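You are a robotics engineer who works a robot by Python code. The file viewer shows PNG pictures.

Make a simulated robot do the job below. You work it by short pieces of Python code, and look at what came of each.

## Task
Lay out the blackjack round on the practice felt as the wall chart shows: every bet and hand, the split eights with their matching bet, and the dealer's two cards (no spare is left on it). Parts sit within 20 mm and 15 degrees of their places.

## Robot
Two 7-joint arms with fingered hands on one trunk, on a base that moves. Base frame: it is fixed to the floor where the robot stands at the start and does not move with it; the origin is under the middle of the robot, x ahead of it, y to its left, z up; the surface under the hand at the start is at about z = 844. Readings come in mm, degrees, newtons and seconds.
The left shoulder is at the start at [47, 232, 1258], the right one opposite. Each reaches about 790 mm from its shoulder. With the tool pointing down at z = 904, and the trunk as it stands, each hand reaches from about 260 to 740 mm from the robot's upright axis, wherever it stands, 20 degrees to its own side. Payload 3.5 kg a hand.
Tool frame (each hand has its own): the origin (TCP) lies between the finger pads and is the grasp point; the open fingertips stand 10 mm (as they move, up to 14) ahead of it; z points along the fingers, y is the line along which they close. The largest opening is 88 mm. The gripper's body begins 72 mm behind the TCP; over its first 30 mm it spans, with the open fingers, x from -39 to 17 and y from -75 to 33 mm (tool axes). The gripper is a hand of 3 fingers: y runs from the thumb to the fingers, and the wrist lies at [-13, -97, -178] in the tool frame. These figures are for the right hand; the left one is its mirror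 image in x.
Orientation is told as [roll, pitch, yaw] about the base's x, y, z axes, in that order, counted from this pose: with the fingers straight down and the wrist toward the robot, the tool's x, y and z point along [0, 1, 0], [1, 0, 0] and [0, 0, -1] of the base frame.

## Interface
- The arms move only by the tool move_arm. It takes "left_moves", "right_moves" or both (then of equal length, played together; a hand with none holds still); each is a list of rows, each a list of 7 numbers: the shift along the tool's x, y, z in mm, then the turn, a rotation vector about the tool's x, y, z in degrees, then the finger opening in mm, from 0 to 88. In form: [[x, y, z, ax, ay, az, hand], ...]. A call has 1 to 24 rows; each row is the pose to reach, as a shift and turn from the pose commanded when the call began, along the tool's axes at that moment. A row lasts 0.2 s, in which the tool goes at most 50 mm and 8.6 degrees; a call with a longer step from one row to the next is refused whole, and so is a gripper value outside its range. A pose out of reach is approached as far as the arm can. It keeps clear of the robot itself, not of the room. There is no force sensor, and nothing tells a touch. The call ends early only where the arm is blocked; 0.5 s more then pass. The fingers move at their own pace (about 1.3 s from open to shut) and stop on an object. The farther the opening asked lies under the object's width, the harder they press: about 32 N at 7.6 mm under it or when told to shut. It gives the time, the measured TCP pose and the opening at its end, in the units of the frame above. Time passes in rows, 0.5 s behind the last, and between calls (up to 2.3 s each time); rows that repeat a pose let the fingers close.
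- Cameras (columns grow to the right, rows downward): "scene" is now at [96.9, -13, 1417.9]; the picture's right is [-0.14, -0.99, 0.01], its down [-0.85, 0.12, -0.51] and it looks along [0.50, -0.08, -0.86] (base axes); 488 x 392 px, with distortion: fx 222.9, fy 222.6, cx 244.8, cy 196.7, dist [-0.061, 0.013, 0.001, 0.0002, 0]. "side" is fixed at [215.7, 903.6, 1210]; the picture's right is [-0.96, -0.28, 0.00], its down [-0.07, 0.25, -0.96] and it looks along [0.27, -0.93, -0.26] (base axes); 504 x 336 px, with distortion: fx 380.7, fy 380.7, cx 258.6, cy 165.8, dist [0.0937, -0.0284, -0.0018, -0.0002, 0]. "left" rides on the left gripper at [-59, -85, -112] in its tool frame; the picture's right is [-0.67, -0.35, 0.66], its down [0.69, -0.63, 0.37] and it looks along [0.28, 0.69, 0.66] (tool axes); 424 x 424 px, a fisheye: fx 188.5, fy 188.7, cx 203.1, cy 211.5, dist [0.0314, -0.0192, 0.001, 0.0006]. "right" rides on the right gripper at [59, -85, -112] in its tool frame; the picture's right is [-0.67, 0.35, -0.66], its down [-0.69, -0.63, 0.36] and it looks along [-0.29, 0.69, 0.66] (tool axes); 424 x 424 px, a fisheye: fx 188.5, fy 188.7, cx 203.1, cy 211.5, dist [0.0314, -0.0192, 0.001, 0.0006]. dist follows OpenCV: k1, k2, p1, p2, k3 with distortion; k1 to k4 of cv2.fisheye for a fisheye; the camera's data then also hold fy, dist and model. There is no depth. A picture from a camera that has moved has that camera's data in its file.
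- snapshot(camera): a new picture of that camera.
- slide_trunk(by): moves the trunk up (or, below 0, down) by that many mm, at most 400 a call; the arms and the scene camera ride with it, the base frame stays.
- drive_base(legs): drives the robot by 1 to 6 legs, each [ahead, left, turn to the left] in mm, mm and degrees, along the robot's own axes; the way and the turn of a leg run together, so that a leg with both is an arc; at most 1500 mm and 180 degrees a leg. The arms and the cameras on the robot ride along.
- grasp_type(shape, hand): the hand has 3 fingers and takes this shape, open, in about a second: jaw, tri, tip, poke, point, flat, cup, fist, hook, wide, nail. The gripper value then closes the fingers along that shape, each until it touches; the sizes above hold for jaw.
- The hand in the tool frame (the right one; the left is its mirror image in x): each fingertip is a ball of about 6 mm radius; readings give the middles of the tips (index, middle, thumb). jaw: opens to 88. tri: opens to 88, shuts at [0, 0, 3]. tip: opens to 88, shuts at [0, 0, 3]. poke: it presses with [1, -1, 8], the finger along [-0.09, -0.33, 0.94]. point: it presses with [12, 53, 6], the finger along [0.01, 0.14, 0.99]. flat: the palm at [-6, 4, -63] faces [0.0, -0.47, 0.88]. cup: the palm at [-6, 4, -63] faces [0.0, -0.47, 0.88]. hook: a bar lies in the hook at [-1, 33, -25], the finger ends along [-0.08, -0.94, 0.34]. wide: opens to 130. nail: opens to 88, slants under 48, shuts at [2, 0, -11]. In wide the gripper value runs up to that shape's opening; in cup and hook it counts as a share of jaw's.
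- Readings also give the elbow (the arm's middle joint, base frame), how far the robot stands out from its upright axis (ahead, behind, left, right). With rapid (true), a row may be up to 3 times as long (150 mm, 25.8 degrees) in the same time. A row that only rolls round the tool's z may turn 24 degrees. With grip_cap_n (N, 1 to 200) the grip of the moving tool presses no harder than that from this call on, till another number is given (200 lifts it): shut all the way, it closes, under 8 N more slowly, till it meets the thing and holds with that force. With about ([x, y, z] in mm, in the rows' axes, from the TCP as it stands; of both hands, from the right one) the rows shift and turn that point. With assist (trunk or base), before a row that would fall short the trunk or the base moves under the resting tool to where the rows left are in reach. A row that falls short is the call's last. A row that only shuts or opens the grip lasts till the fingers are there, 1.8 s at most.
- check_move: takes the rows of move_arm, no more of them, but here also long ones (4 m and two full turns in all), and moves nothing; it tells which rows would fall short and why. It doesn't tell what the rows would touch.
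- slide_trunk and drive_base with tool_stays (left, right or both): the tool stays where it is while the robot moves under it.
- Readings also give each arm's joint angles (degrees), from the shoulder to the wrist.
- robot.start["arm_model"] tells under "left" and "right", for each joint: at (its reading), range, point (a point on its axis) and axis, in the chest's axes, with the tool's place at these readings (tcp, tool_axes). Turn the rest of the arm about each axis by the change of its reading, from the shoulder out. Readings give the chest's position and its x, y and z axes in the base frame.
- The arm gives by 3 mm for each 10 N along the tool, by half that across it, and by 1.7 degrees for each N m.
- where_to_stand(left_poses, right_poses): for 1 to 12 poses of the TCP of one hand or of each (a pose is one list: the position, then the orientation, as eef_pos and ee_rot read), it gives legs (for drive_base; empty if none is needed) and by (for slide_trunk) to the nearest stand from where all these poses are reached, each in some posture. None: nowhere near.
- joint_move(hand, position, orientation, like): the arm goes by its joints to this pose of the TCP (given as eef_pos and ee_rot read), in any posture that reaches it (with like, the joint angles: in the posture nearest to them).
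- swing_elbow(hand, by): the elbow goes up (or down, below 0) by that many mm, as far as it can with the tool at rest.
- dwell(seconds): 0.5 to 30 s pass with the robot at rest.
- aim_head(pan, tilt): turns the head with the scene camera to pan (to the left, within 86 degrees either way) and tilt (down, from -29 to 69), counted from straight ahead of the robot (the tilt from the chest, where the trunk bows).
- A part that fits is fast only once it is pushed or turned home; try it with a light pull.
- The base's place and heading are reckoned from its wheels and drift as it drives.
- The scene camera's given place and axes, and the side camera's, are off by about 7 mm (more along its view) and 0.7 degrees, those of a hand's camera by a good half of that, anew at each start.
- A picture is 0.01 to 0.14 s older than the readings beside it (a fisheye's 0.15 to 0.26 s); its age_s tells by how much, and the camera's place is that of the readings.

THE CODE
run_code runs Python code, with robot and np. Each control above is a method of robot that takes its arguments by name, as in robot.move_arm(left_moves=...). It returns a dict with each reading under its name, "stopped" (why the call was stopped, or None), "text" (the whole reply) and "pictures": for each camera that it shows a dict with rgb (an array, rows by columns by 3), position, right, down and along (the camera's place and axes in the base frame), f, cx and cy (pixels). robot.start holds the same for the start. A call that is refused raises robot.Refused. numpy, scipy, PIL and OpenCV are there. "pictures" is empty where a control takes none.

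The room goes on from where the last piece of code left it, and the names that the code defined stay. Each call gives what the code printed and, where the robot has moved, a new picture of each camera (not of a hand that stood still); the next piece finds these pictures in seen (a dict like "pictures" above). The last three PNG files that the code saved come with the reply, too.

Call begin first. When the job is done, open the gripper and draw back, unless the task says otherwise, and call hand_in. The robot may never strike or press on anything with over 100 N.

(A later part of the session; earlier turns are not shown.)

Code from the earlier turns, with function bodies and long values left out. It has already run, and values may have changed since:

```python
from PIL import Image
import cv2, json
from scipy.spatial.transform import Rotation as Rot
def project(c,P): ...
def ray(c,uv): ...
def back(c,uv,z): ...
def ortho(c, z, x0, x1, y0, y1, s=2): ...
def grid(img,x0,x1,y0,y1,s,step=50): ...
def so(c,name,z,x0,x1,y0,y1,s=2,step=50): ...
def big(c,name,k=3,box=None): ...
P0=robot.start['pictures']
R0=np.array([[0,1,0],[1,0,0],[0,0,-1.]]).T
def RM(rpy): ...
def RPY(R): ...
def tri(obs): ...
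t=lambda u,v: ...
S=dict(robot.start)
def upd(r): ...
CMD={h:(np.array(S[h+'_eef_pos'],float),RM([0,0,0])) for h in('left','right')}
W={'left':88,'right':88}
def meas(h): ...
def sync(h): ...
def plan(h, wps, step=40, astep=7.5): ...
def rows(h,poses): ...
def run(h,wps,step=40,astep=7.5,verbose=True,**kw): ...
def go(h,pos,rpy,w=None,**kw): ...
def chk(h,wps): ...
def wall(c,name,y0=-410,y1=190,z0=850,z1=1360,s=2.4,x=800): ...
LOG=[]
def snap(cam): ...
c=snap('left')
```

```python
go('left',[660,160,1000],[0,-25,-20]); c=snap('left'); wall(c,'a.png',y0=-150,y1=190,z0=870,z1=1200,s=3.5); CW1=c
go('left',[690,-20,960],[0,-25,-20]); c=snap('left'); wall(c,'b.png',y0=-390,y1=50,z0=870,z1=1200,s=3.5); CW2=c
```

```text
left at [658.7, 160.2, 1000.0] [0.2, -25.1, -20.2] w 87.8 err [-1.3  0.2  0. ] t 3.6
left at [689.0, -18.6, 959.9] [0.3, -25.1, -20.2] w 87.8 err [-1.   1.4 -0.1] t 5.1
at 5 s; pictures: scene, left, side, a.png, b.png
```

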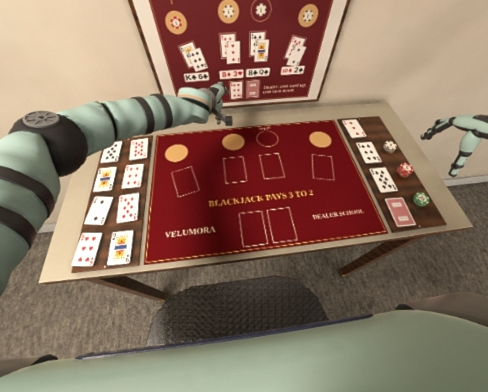

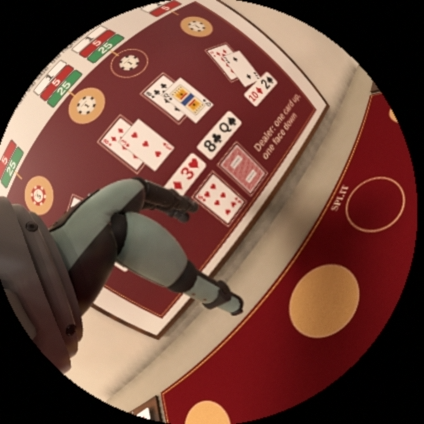

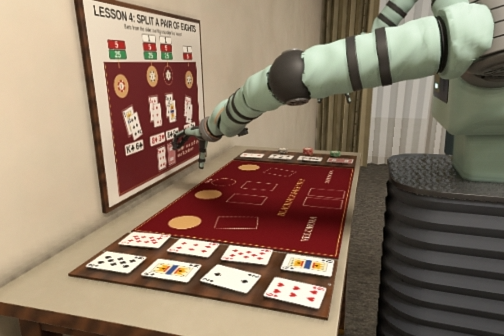

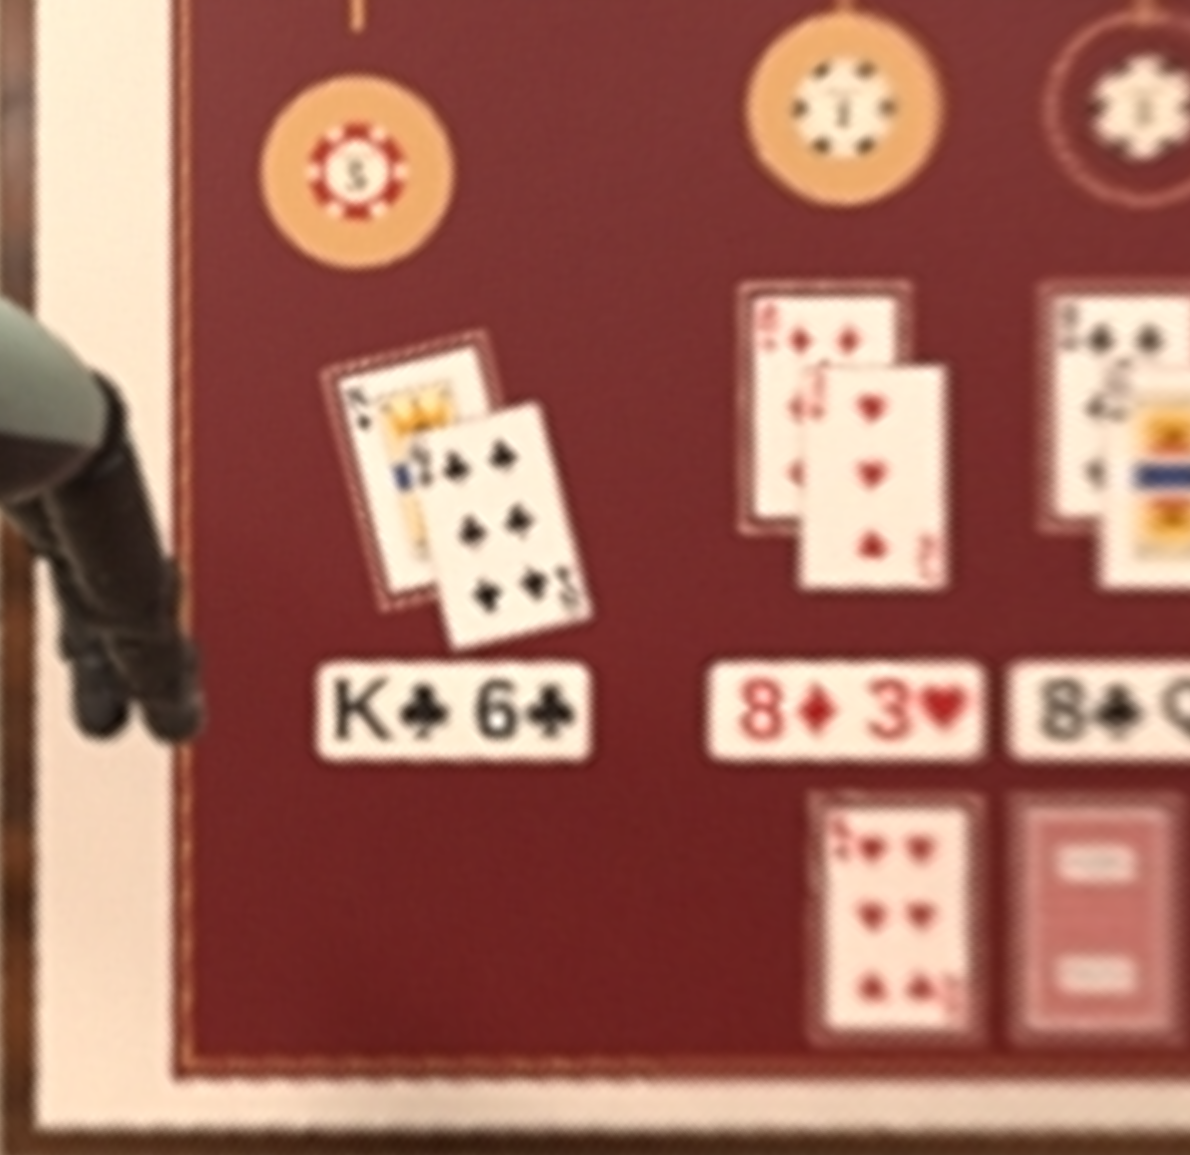

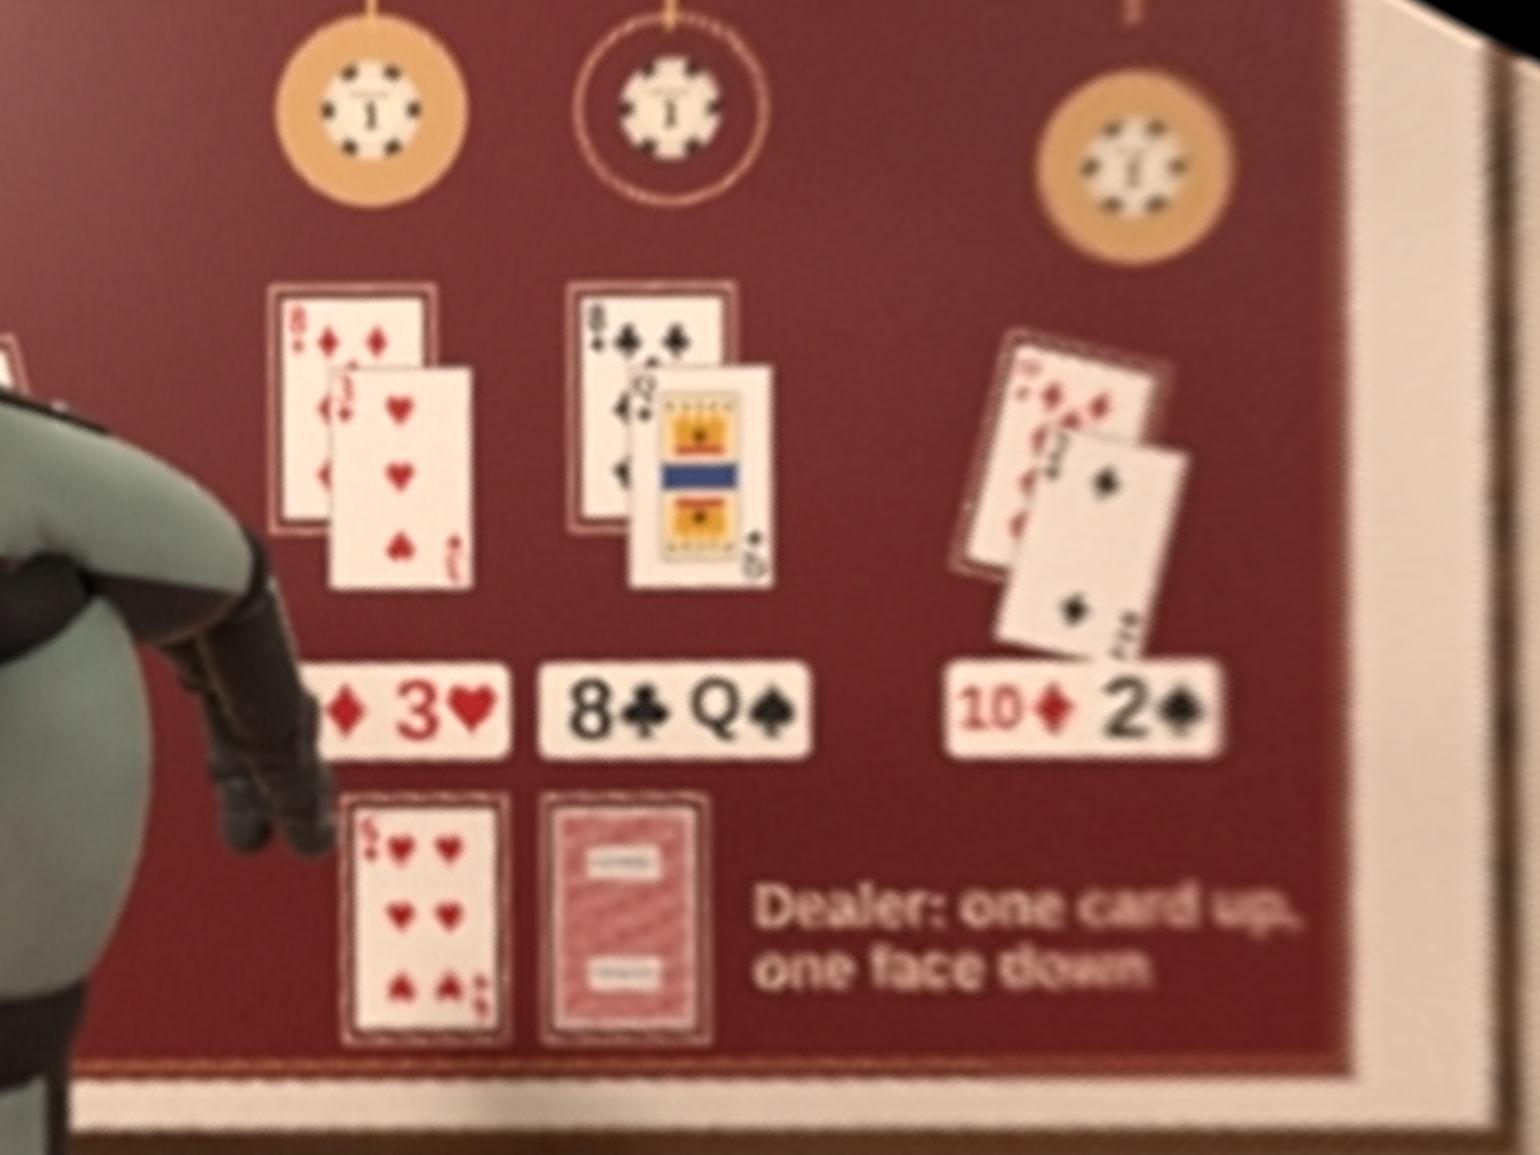

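```python
go('left',[560,200,1000],[0,0,0]); c1=snap('left')
go('left',[560,380,960],[0,0,0]); c2=snap('left')
go('left',[400,400,960],[0,0,0]); c3=snap('left')
big(c1,'a.png');big(c2,'b.png');big(c3,'c.png')
```

```text
left at [560.6, 202.8, 1001.4] [0.0, -0.3, 0.0] w 87.8 err [0.6 2.8 1.4] t 6.9
left at [560.4, 382.0, 961.4] [0.1, -0.1, -0.1] w 87.8 err [0.4 2.  1.4] t 9.0
left at [400.0, 401.6, 960.2] [0.1, -0.1, -0.1] w 87.8 err [0.  1.6 0.2] t 11.2
at 11 s; pictures: scene, left, side, a.png, b.png, c.png
```

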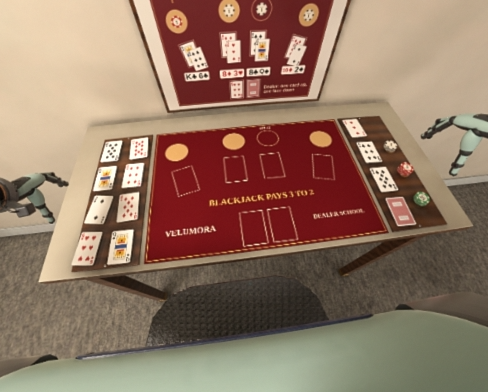

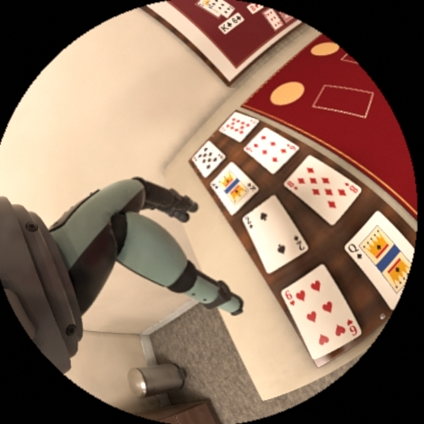

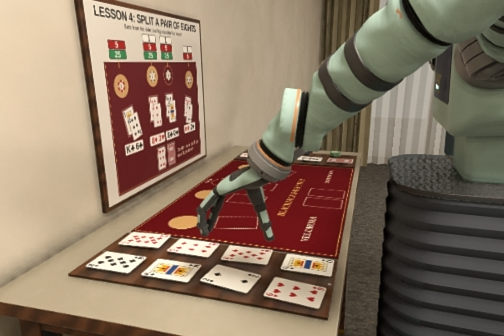

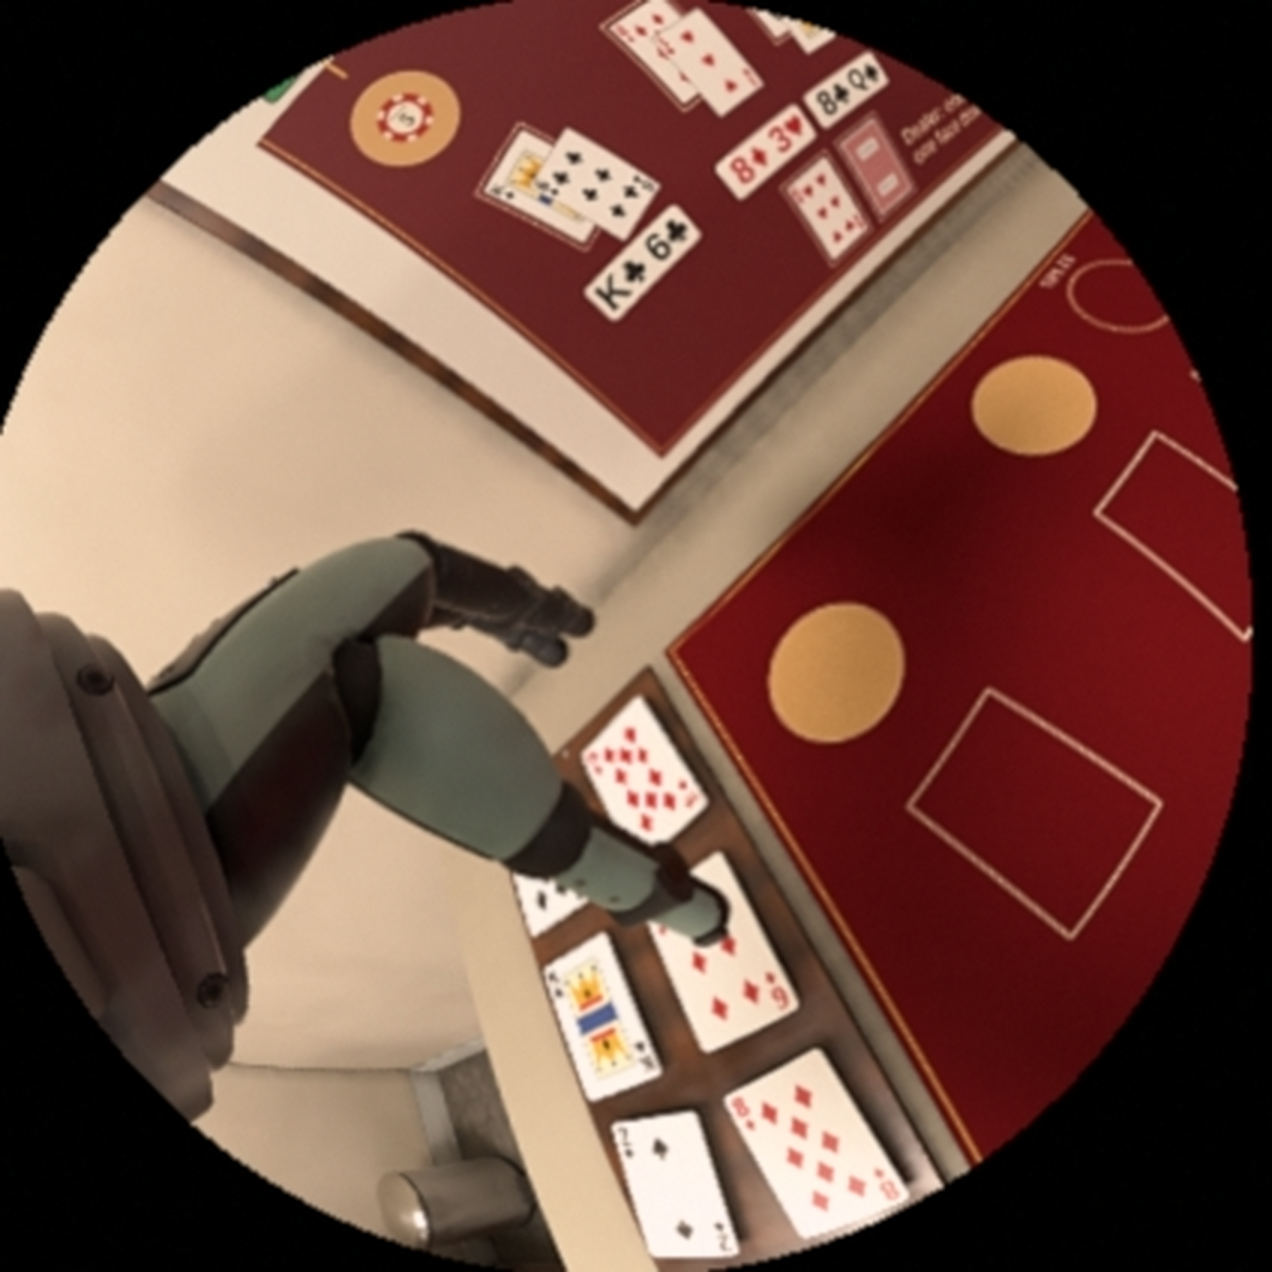

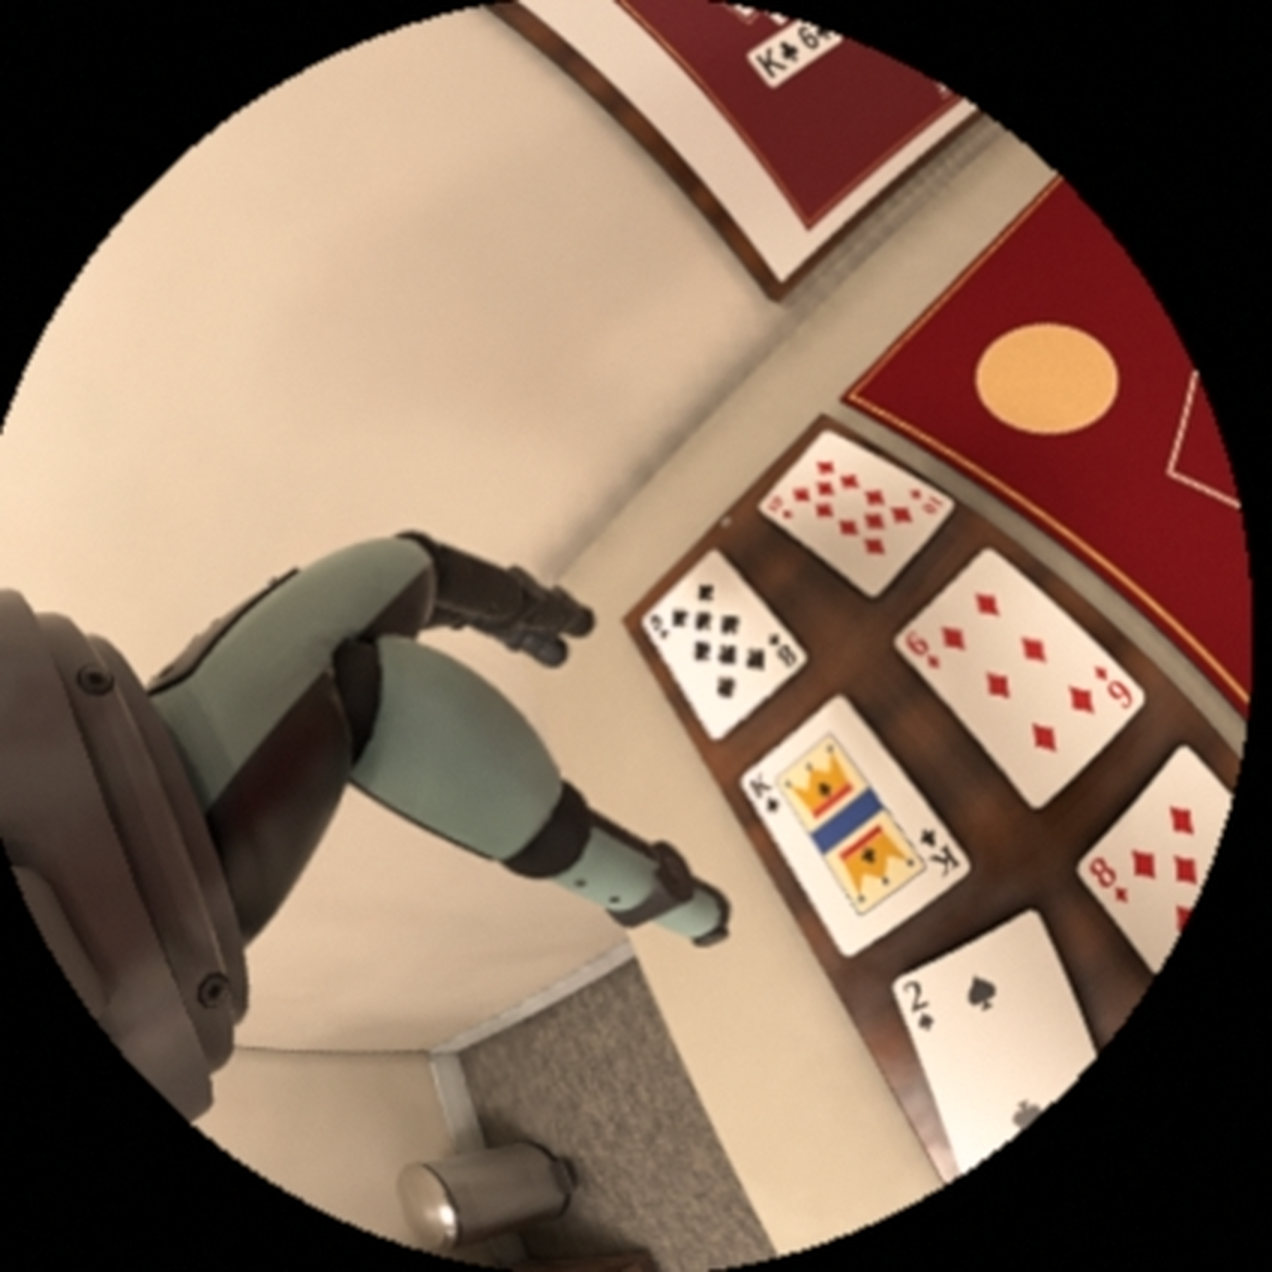

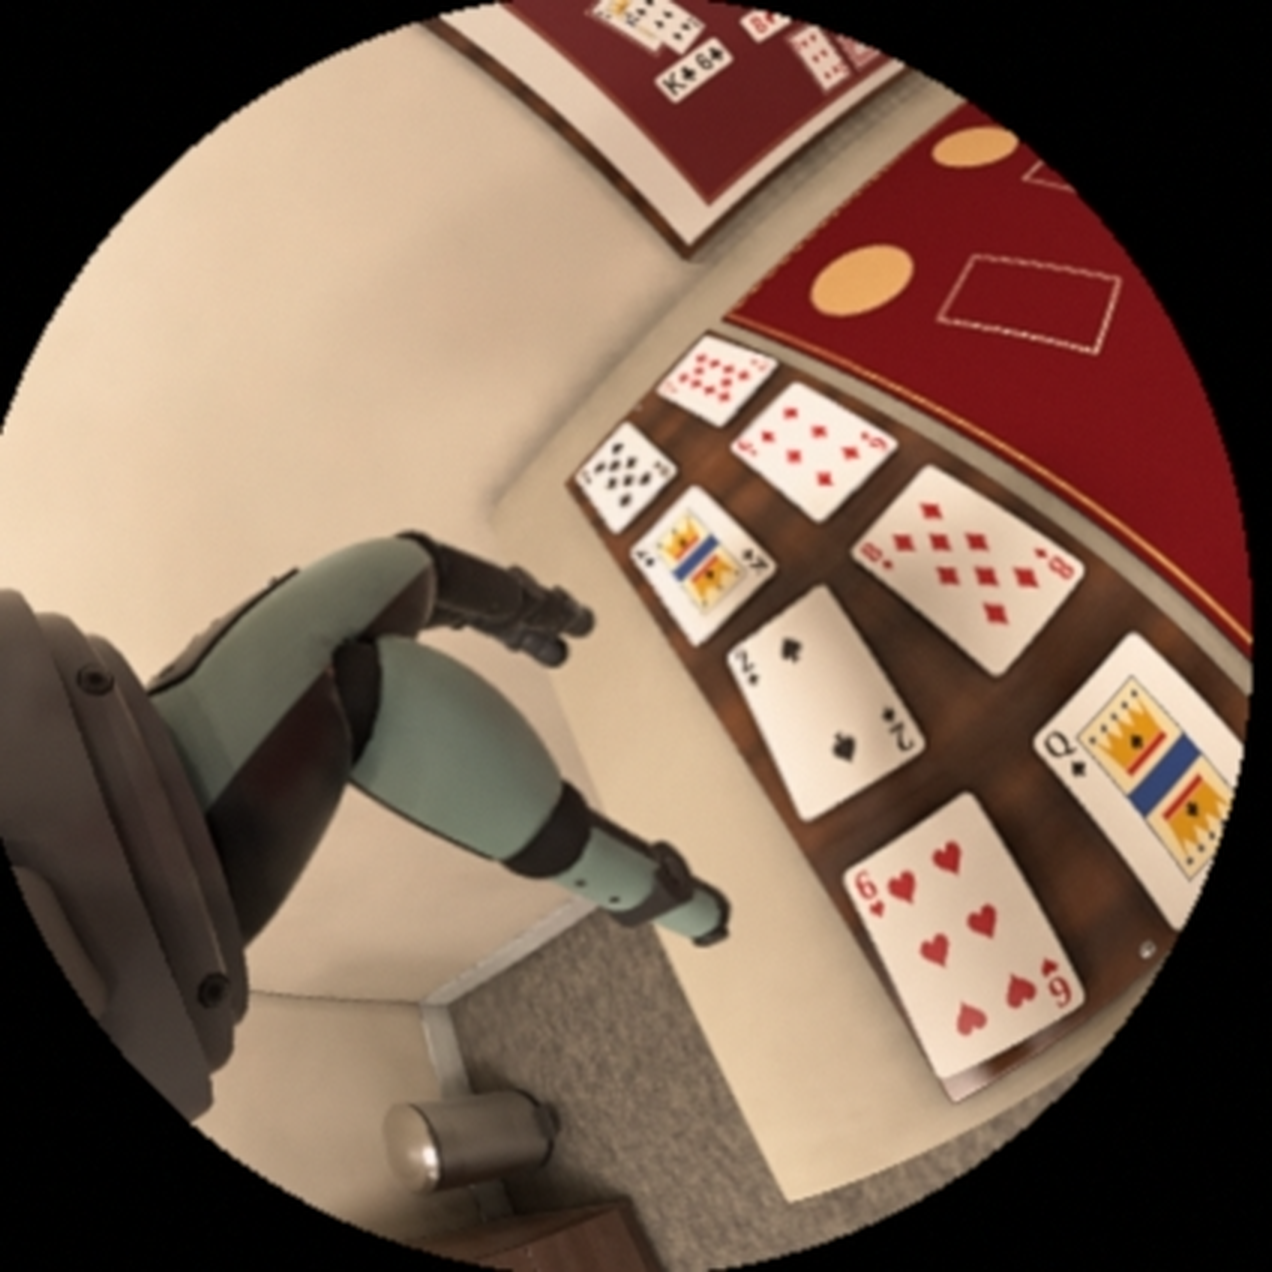

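```python
import io,contextlib
def chk(h,wps):
    poses=[(np.array(q,float),RM(a),W[h]) for q,a in wps]
    r=robot.check_move(**{h+'_moves':rows(h,poses)}); print('\n'.join(l for l in r['text'].split('\n') if 'fingertips' not in l)); return r
r=chk('left',[([400,360,960],[0,0,-90]),([320,370,870],[0,0,-90]),([650,360,870],[0,0,-90]),([520,110,860],[0,0,-75]),([520,-170,860],[0,0,-90]),([500,-330,860],[0,0,-105]),([320,-70,860],[0,0,-90])])
r=chk('left',[([400,360,960],[0,0,90]),([320,370,870],[0,0,90]),([650,360,870],[0,0,90]),([520,110,860],[0,0,105]),([520,-170,860],[0,0,90])])
r=chk('right',[([400,-480,960],[0,0,90]),([320,-490,870],[0,0,90]),([660,-490,870],[0,0,90]),([570,-580,860],[0,0,90]),([640,-340,860],[0,0,90]),([650,-40,860],[0,0,90]),([630,150,860],[0,0,90]),([490,90,860],[0,0,105])])
print(r.keys())
```

```text
left hand would fall short: row 3, 4, 5, 6, 7 (row 3: the arm is stretched; short by 101.0 mm and 0.0 degrees; another posture of the arm reaches the last pose; with assist the robot looks for a place from which the rows are in reach)
left hand would fall short: row 1, 2, 3, 4, 5 (row 1: joint 7 at its end (1 is at the shoulder); short by 11.0 mm and 19.0 degrees; no clear posture reaches the last pose from here; it does with the base 71.0 mm ahead and -71.0 to the left and the trunk moved by -150.0; with assist the robot looks for a place from which the rows are in reach)
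right hand would fall short: row 3, 4, 5, 6, 7, 8 (row 3: the arm is stretched; short by 187.0 mm and 0.0 degrees; another posture of the arm reaches the last pose; with assist the robot looks for a place from which the rows are in reach)
dict_keys(['stopped', 'text', 'right hand would fall short', 'right fingertips at the last pose, as now bent (base frame)', 'pictures'])
at 11 s; pictures: scene, side
```

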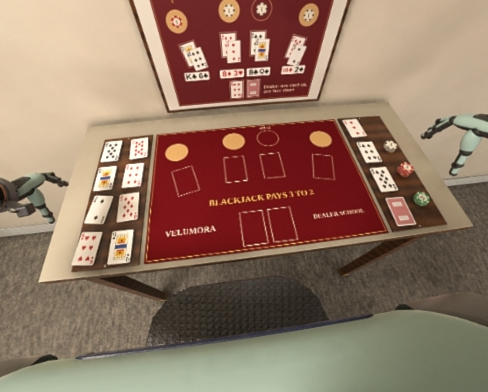

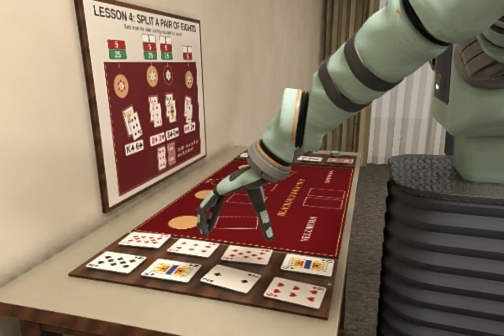

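```python
go('right',[380,-560,980],[0,0,0]); d1=snap('right')
go('right',[400,-640,940],[0,0,0]); d2=snap('right')
go('right',[540,-560,970],[0,0,0]); d3=snap('right')
big(d1,'a.png');big(d2,'b.png');big(d3,'c.png')
print(S['text'])
```

```text
right at [379.3, -559.5, 981.9] [0.1, 0.1, 0.0] w 87.4 err [-0.7  0.5  1.9] t 13.1
right at [400.4, -640.9, 941.3] [0.3, 0.2, 0.0] w 87.5 err [ 0.4 -0.9  1.3] t 15.2
right at [536.8, -557.6, 970.8] [0.1, 0.1, 0.0] w 87.5 err [-3.2  2.4  0.8] t 16.9
time_s: 16.9
left_eef_pos: [399.5, 401.8, 962.0]
left_ee_rot: [0.1, -0.1, -0.1]
left_width: 87.8
left_shape: jaw
left_fingertips: [[-5.3, 48.8, 2.3], [8.0, 50.4, 2.4], [0.1, -49.9, 0.6]]
left_joint angles: [71.6, 103.3, -99.4, 124.3, 50.0, -35.5, 79.0]
left_elbow: [96.2, 524.7, 1306.2]
right_eef_pos: [536.8, -557.6, 970.8]
right_ee_rot: [0.1, 0.1, 0.0]
right_width: 87.5
right_shape: jaw
right_fingertips: [[5.4, 48.4, 1.8], [-9.1, 49.8, 2.9], [0.1, -50.6, 1.5]]
right_joint angles: [39.3, 77.7, -39.6, 66.0, -103.8, 53.0, 158.4]
right_elbow: [160.9, -516.0, 1192.3]
right joints allow a turn about the tool's z of: [0.0, -40.0]
trunk travel left (down, up): [-307.0, 148.0]
robot x, y, heading: [-0.5, 2.2, 0.0]
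stands out: [601.0, 230.0, 599.0, 626.0]
chest position: [-10.0, 0.3, 1230.7]
chest axes: [[0.9981, 0.0001, -0.0617], [0.0, 1.0, 0.0004], [0.0617, -0.0004, 0.9981]]
head pan, tilt: [-8.3, 55.9]
at 17 s; pictures: scene, right, side, a.png, b.png, c.png
```

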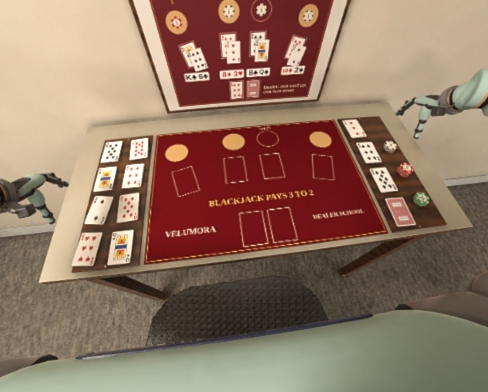

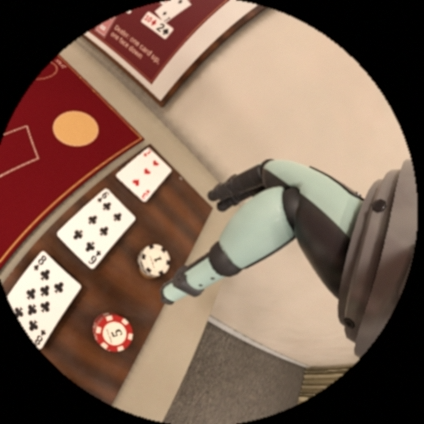

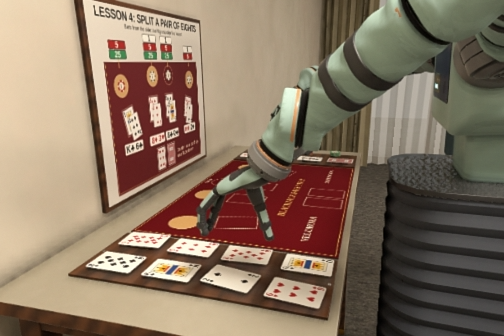

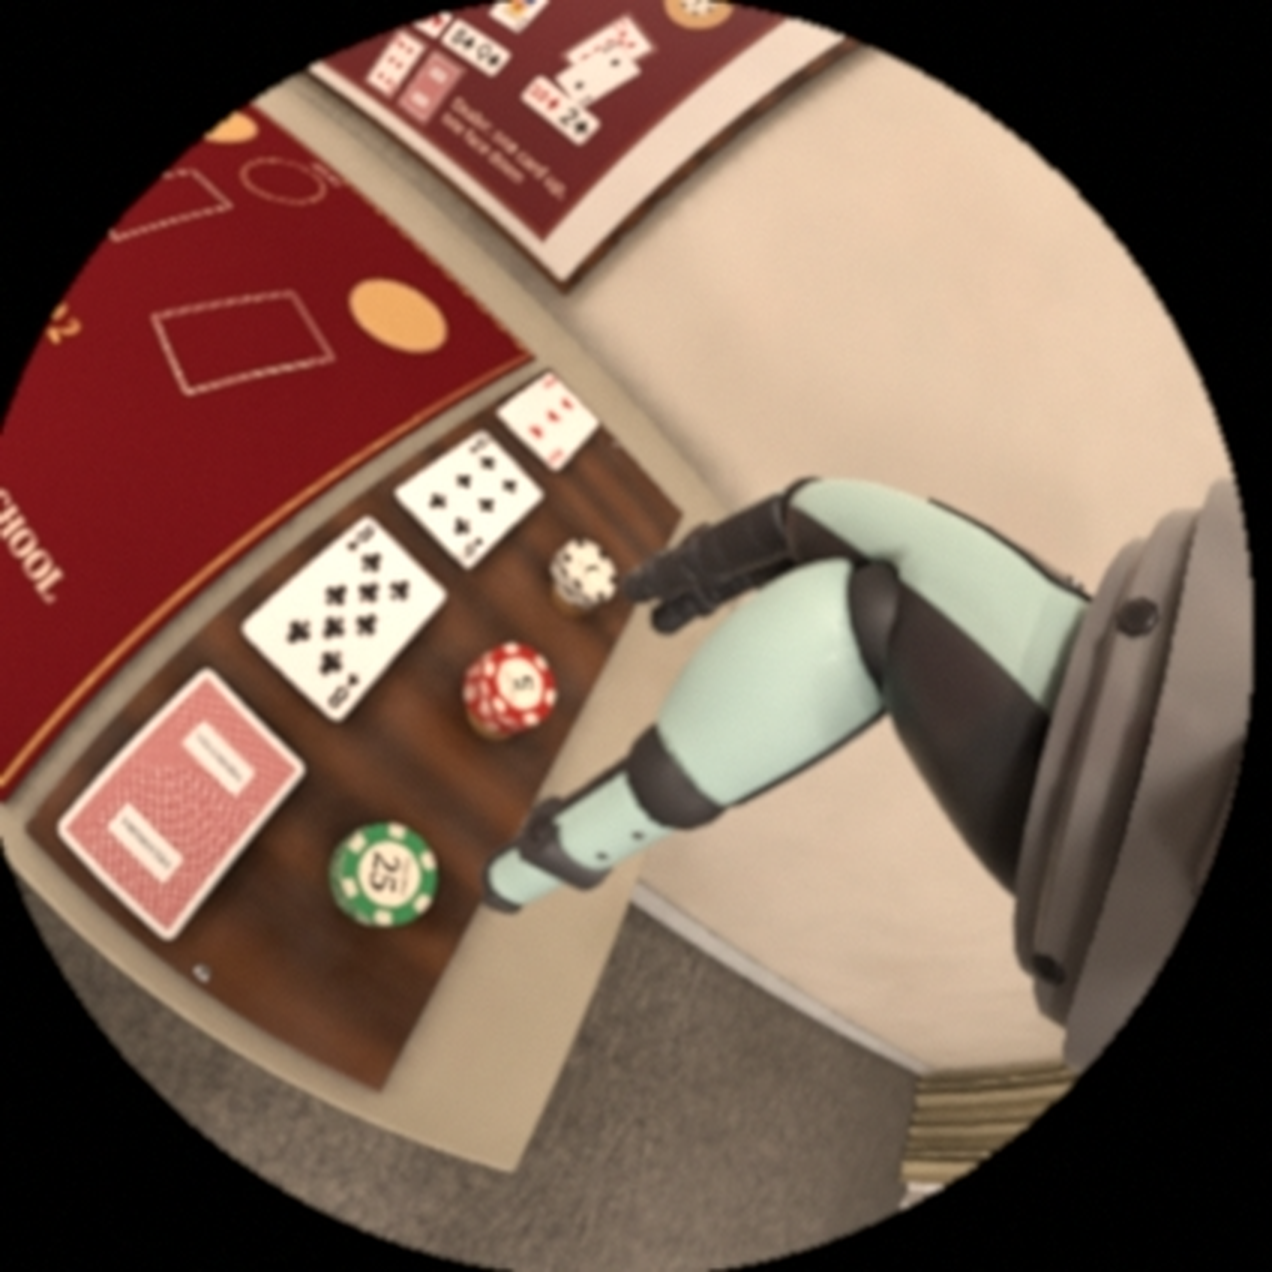

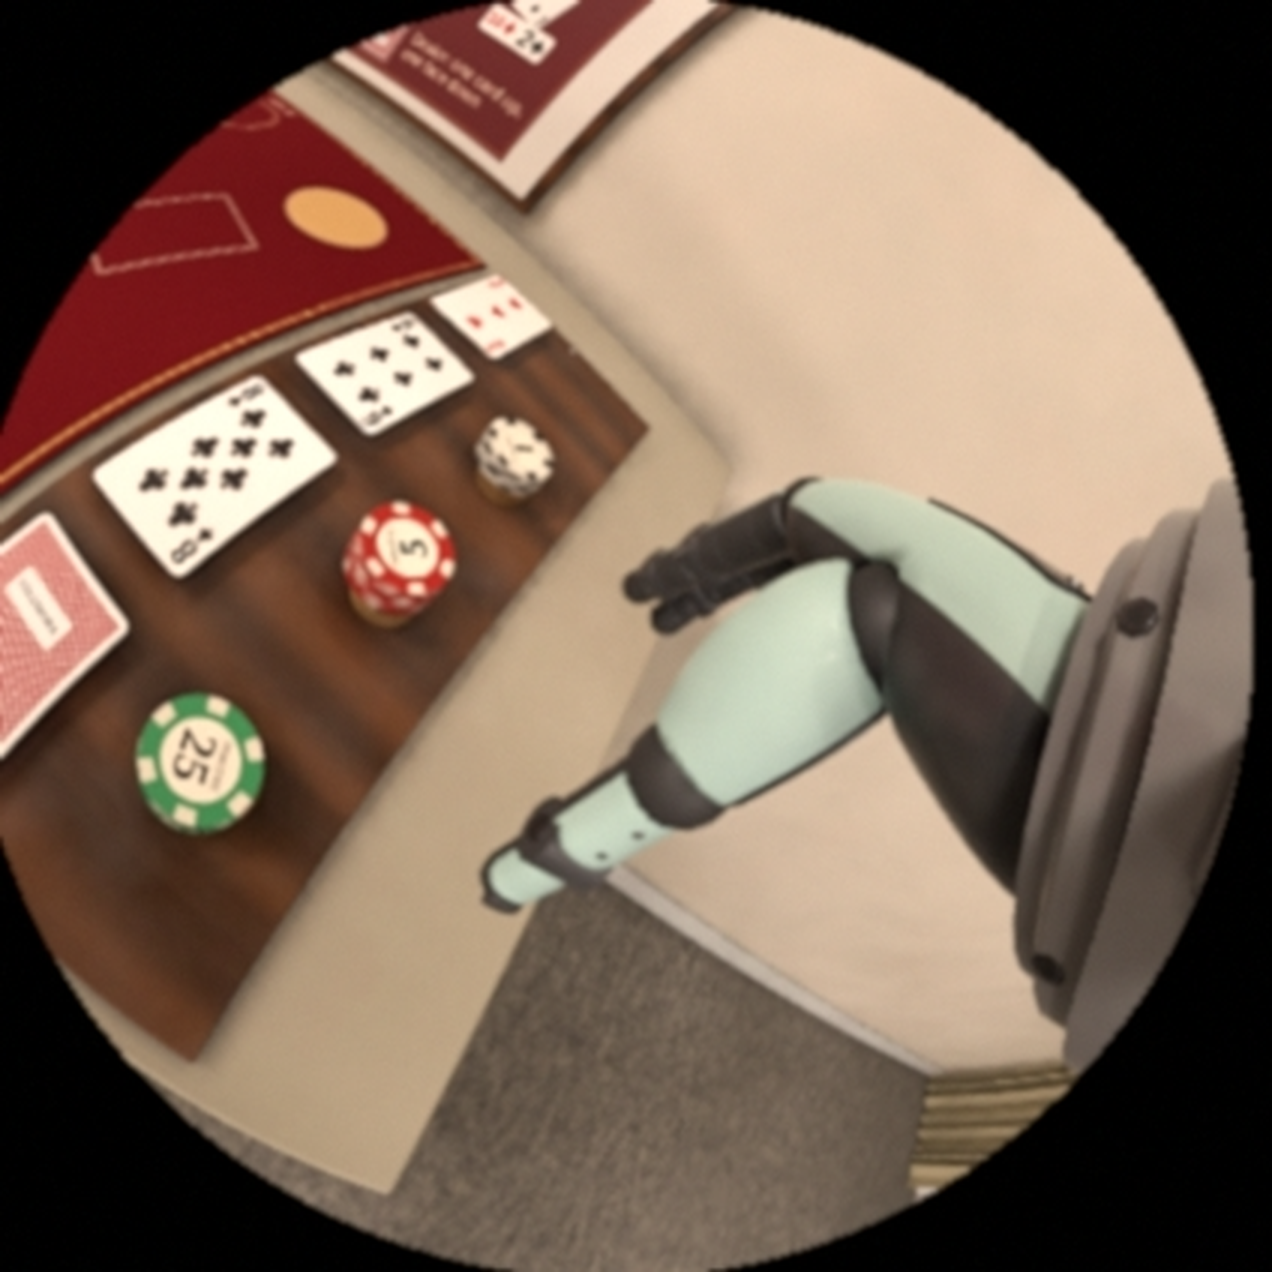

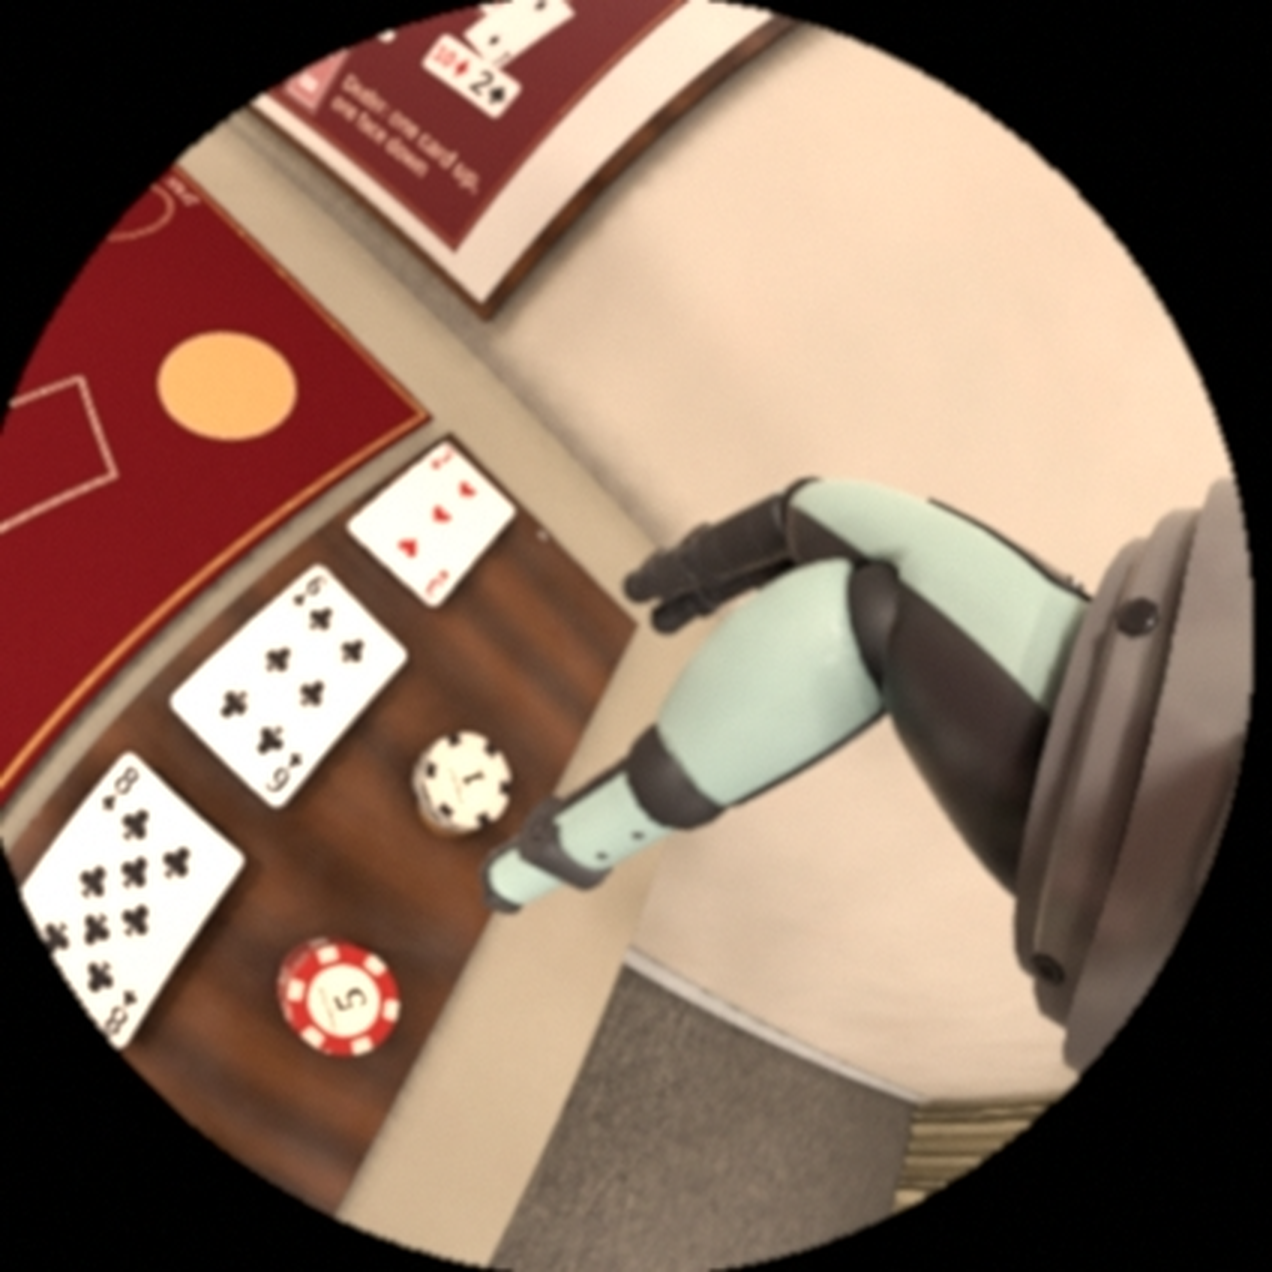

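```python
from scipy.optimize import least_squares
AM=robot.start['arm_model']
def fk(h,q,full=False):
    m=AM[h]; R=np.eye(3); tt=np.zeros(3); pts=[]
    for i in range(7):
        a=np.array(m['axis'][i]); a=a/np.linalg.norm(a); p=np.array(m['point'][i])
        pts.append(R@p+tt)
        Ri=Rot.from_rotvec(a*np.radians(q[i]-m['at'][i])).as_matrix()
        tt=R@(p-Ri@p)+tt; R=R@Ri
    pos=R@np.array(m['tcp'])+tt; Q=R@np.array(m['tool_axes']).T
    return (pos,Q,pts) if full else (pos,Q)
def chest(): return np.array(S['chest position'],float),np.array(S['chest axes'],float).T
def fkb(h,q,ch=None):
    cp,cR=ch or chest(); p,Q=fk(h,q); return cp+cR@p,cR@Q
for h in('left','right'):
    p,Q=fkb(h,S[h+'_joint angles']); print(p,RPY(Q),S[h+'_eef_pos'],S[h+'_ee_rot'])
for nm,kw in dict(
  a=dict(left_poses=[[670,265,865,0,0,-90],[540,360,865,0,0,-90],[500,-320,855,0,0,-105]]),
  b=dict(left_poses=[[670,265,865,0,0,-90],[540,360,865,0,0,-90],[520,115,855,0,0,-75]]),
  c=dict(right_poses=[[660,-490,865,0,0,90],[500,-50,855,0,0,90]]),
  d=dict(right_poses=[[560,-580,865,0,0,0],[340,-580,865,0,0,0],[625,145,855,0,0,45]]),
  e=dict(right_poses=[[560,-580,865,0,0,0],[340,-580,865,0,0,0],[650,-50,855,0,0,45]]),
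).items():
    r=robot.where_to_stand(**kw); print(nm,r['text'])
```

```text
[398.25728196 403.2748448  962.53588181] [-0.00555352 -0.31757522 -0.19072833] [399.5, 401.8, 962.0] [0.1, -0.1, -0.1]
[ 534.92570622 -555.19368773  974.26593899] [-0.03876602  0.06336534 -0.00794304] [536.8, -557.6, 970.8] [0.1, 0.1, 0.0]
a legs: [[75.0, -75.0, 0.0], [0.0, 0.0, -15.0]]
by: -200.0
b legs: [[150.0, 75.0, 0.0]]
by: -100.0
c legs: [[150.0, -225.0, 0.0]]
by: -100.0
d legs: [[150.0, 0.0, 0.0]]
by: -100.0
e legs: [[75.0, 0.0, 0.0]]
by: -200.0
at 17 s; pictures: scene, side
```

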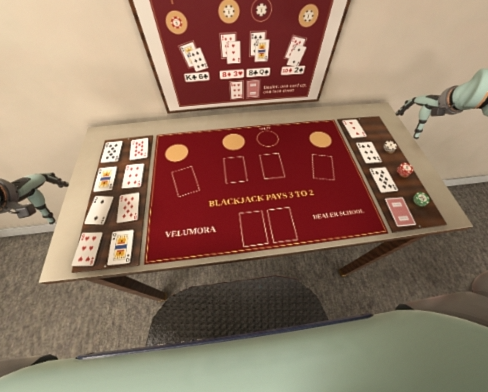

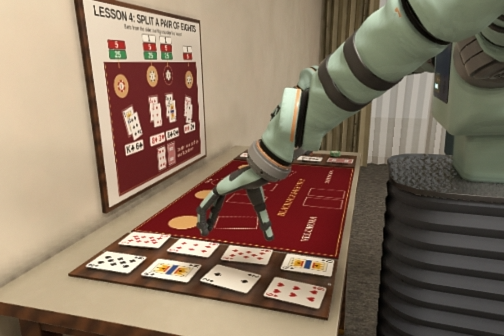

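```python
go('right',[420,-480,1140],[0,0,20]); go('left',[420,350,1140],[0,0,-20])
r=upd(robot.slide_trunk(by=-150)); sync('left'); sync('right'); print(r['text'])
cs=snap('side'); cc=snap('scene')
for z in (900,950,1000): print(z,back(P0['scene'],[t(810,830),t(680,842),t(580,860)],z))
d=ray(P0['side'],[t(1165,478),t(1140,900)]); 
for y in (0,100,200): print(y,P0['side']['position']+d*((y-903.6)/d[:,1])[:,None])
```

```text
right at [418.1, -480.0, 1144.4] [0.1, 0.0, 20.2] w 87.5 err [-1.9  0.   4.4] t 19.2
left at [418.1, 351.4, 1142.0] [0.0, -0.3, -20.1] w 87.8 err [-1.9  1.4  2. ] t 20.7
time_s: 23.1
left_eef_pos: [416.7, 351.0, 993.5]
left_ee_rot: [0.2, -0.2, -20.1]
left_width: 87.8
left_shape: jaw
left_fingertips: [[-5.3, 48.8, 2.3], [8.0, 50.4, 2.4], [0.1, -49.9, 0.6]]
left_joint angles: [63.9, 128.1, -48.5, 131.0, 124.1, -46.6, 21.3]
left_elbow: [62.0, 495.9, 1220.5]
right_eef_pos: [417.2, -477.6, 994.1]
right_ee_rot: [0.1, -0.1, 20.0]
right_width: 87.5
right_shape: jaw
right_fingertips: [[5.4, 48.4, 1.8], [-9.1, 49.8, 2.9], [0.1, -50.6, 1.5]]
right_joint angles: [31.3, 142.5, -46.3, 109.6, -18.6, 40.7, 111.8]
right_elbow: [74.9, -443.7, 1289.5]
trunk travel left (down, up): [-157.0, 298.0]
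robot x, y, heading: [-0.5, 2.2, 0.0]
stands out: [483.0, 234.0, 573.0, 576.0]
chest position: [43.4, -0.1, 1073.8]
chest axes: [[0.9721, 0.0, -0.2344], [0.0, 1.0, 0.0001], [0.2344, -0.0001, 0.9721]]
head pan, tilt: [-8.3, 55.9]
900 [[185.69932461 -86.05843157 900.        ]
 [190.92780418  11.03366977 900.        ]
 [188.20629498  85.03401278 900.        ]]
950 [[177.12630621 -79.00509776 950.        ]
 [181.85000883   8.71336954 950.        ]
 [179.3912443   75.5694431  950.        ]]
1000 [[ 168.55328781  -71.95176395 1000.        ]
 [ 172.77221349    6.39306931 1000.        ]
 [ 170.57619362   66.10487341 1000.        ]]
0 [[165.47593447   0.         992.07019679]
 [156.83890413   0.         626.59234021]]
100 [[ 171.03415332  100.         1016.18814757]
 [ 163.35296964  100.          691.15715426]]
200 [[ 176.59237217  200.         1040.30609834]
 [ 169.86703514  200.          755.72196832]]
at 23 s; pictures: scene, right, left, side
```

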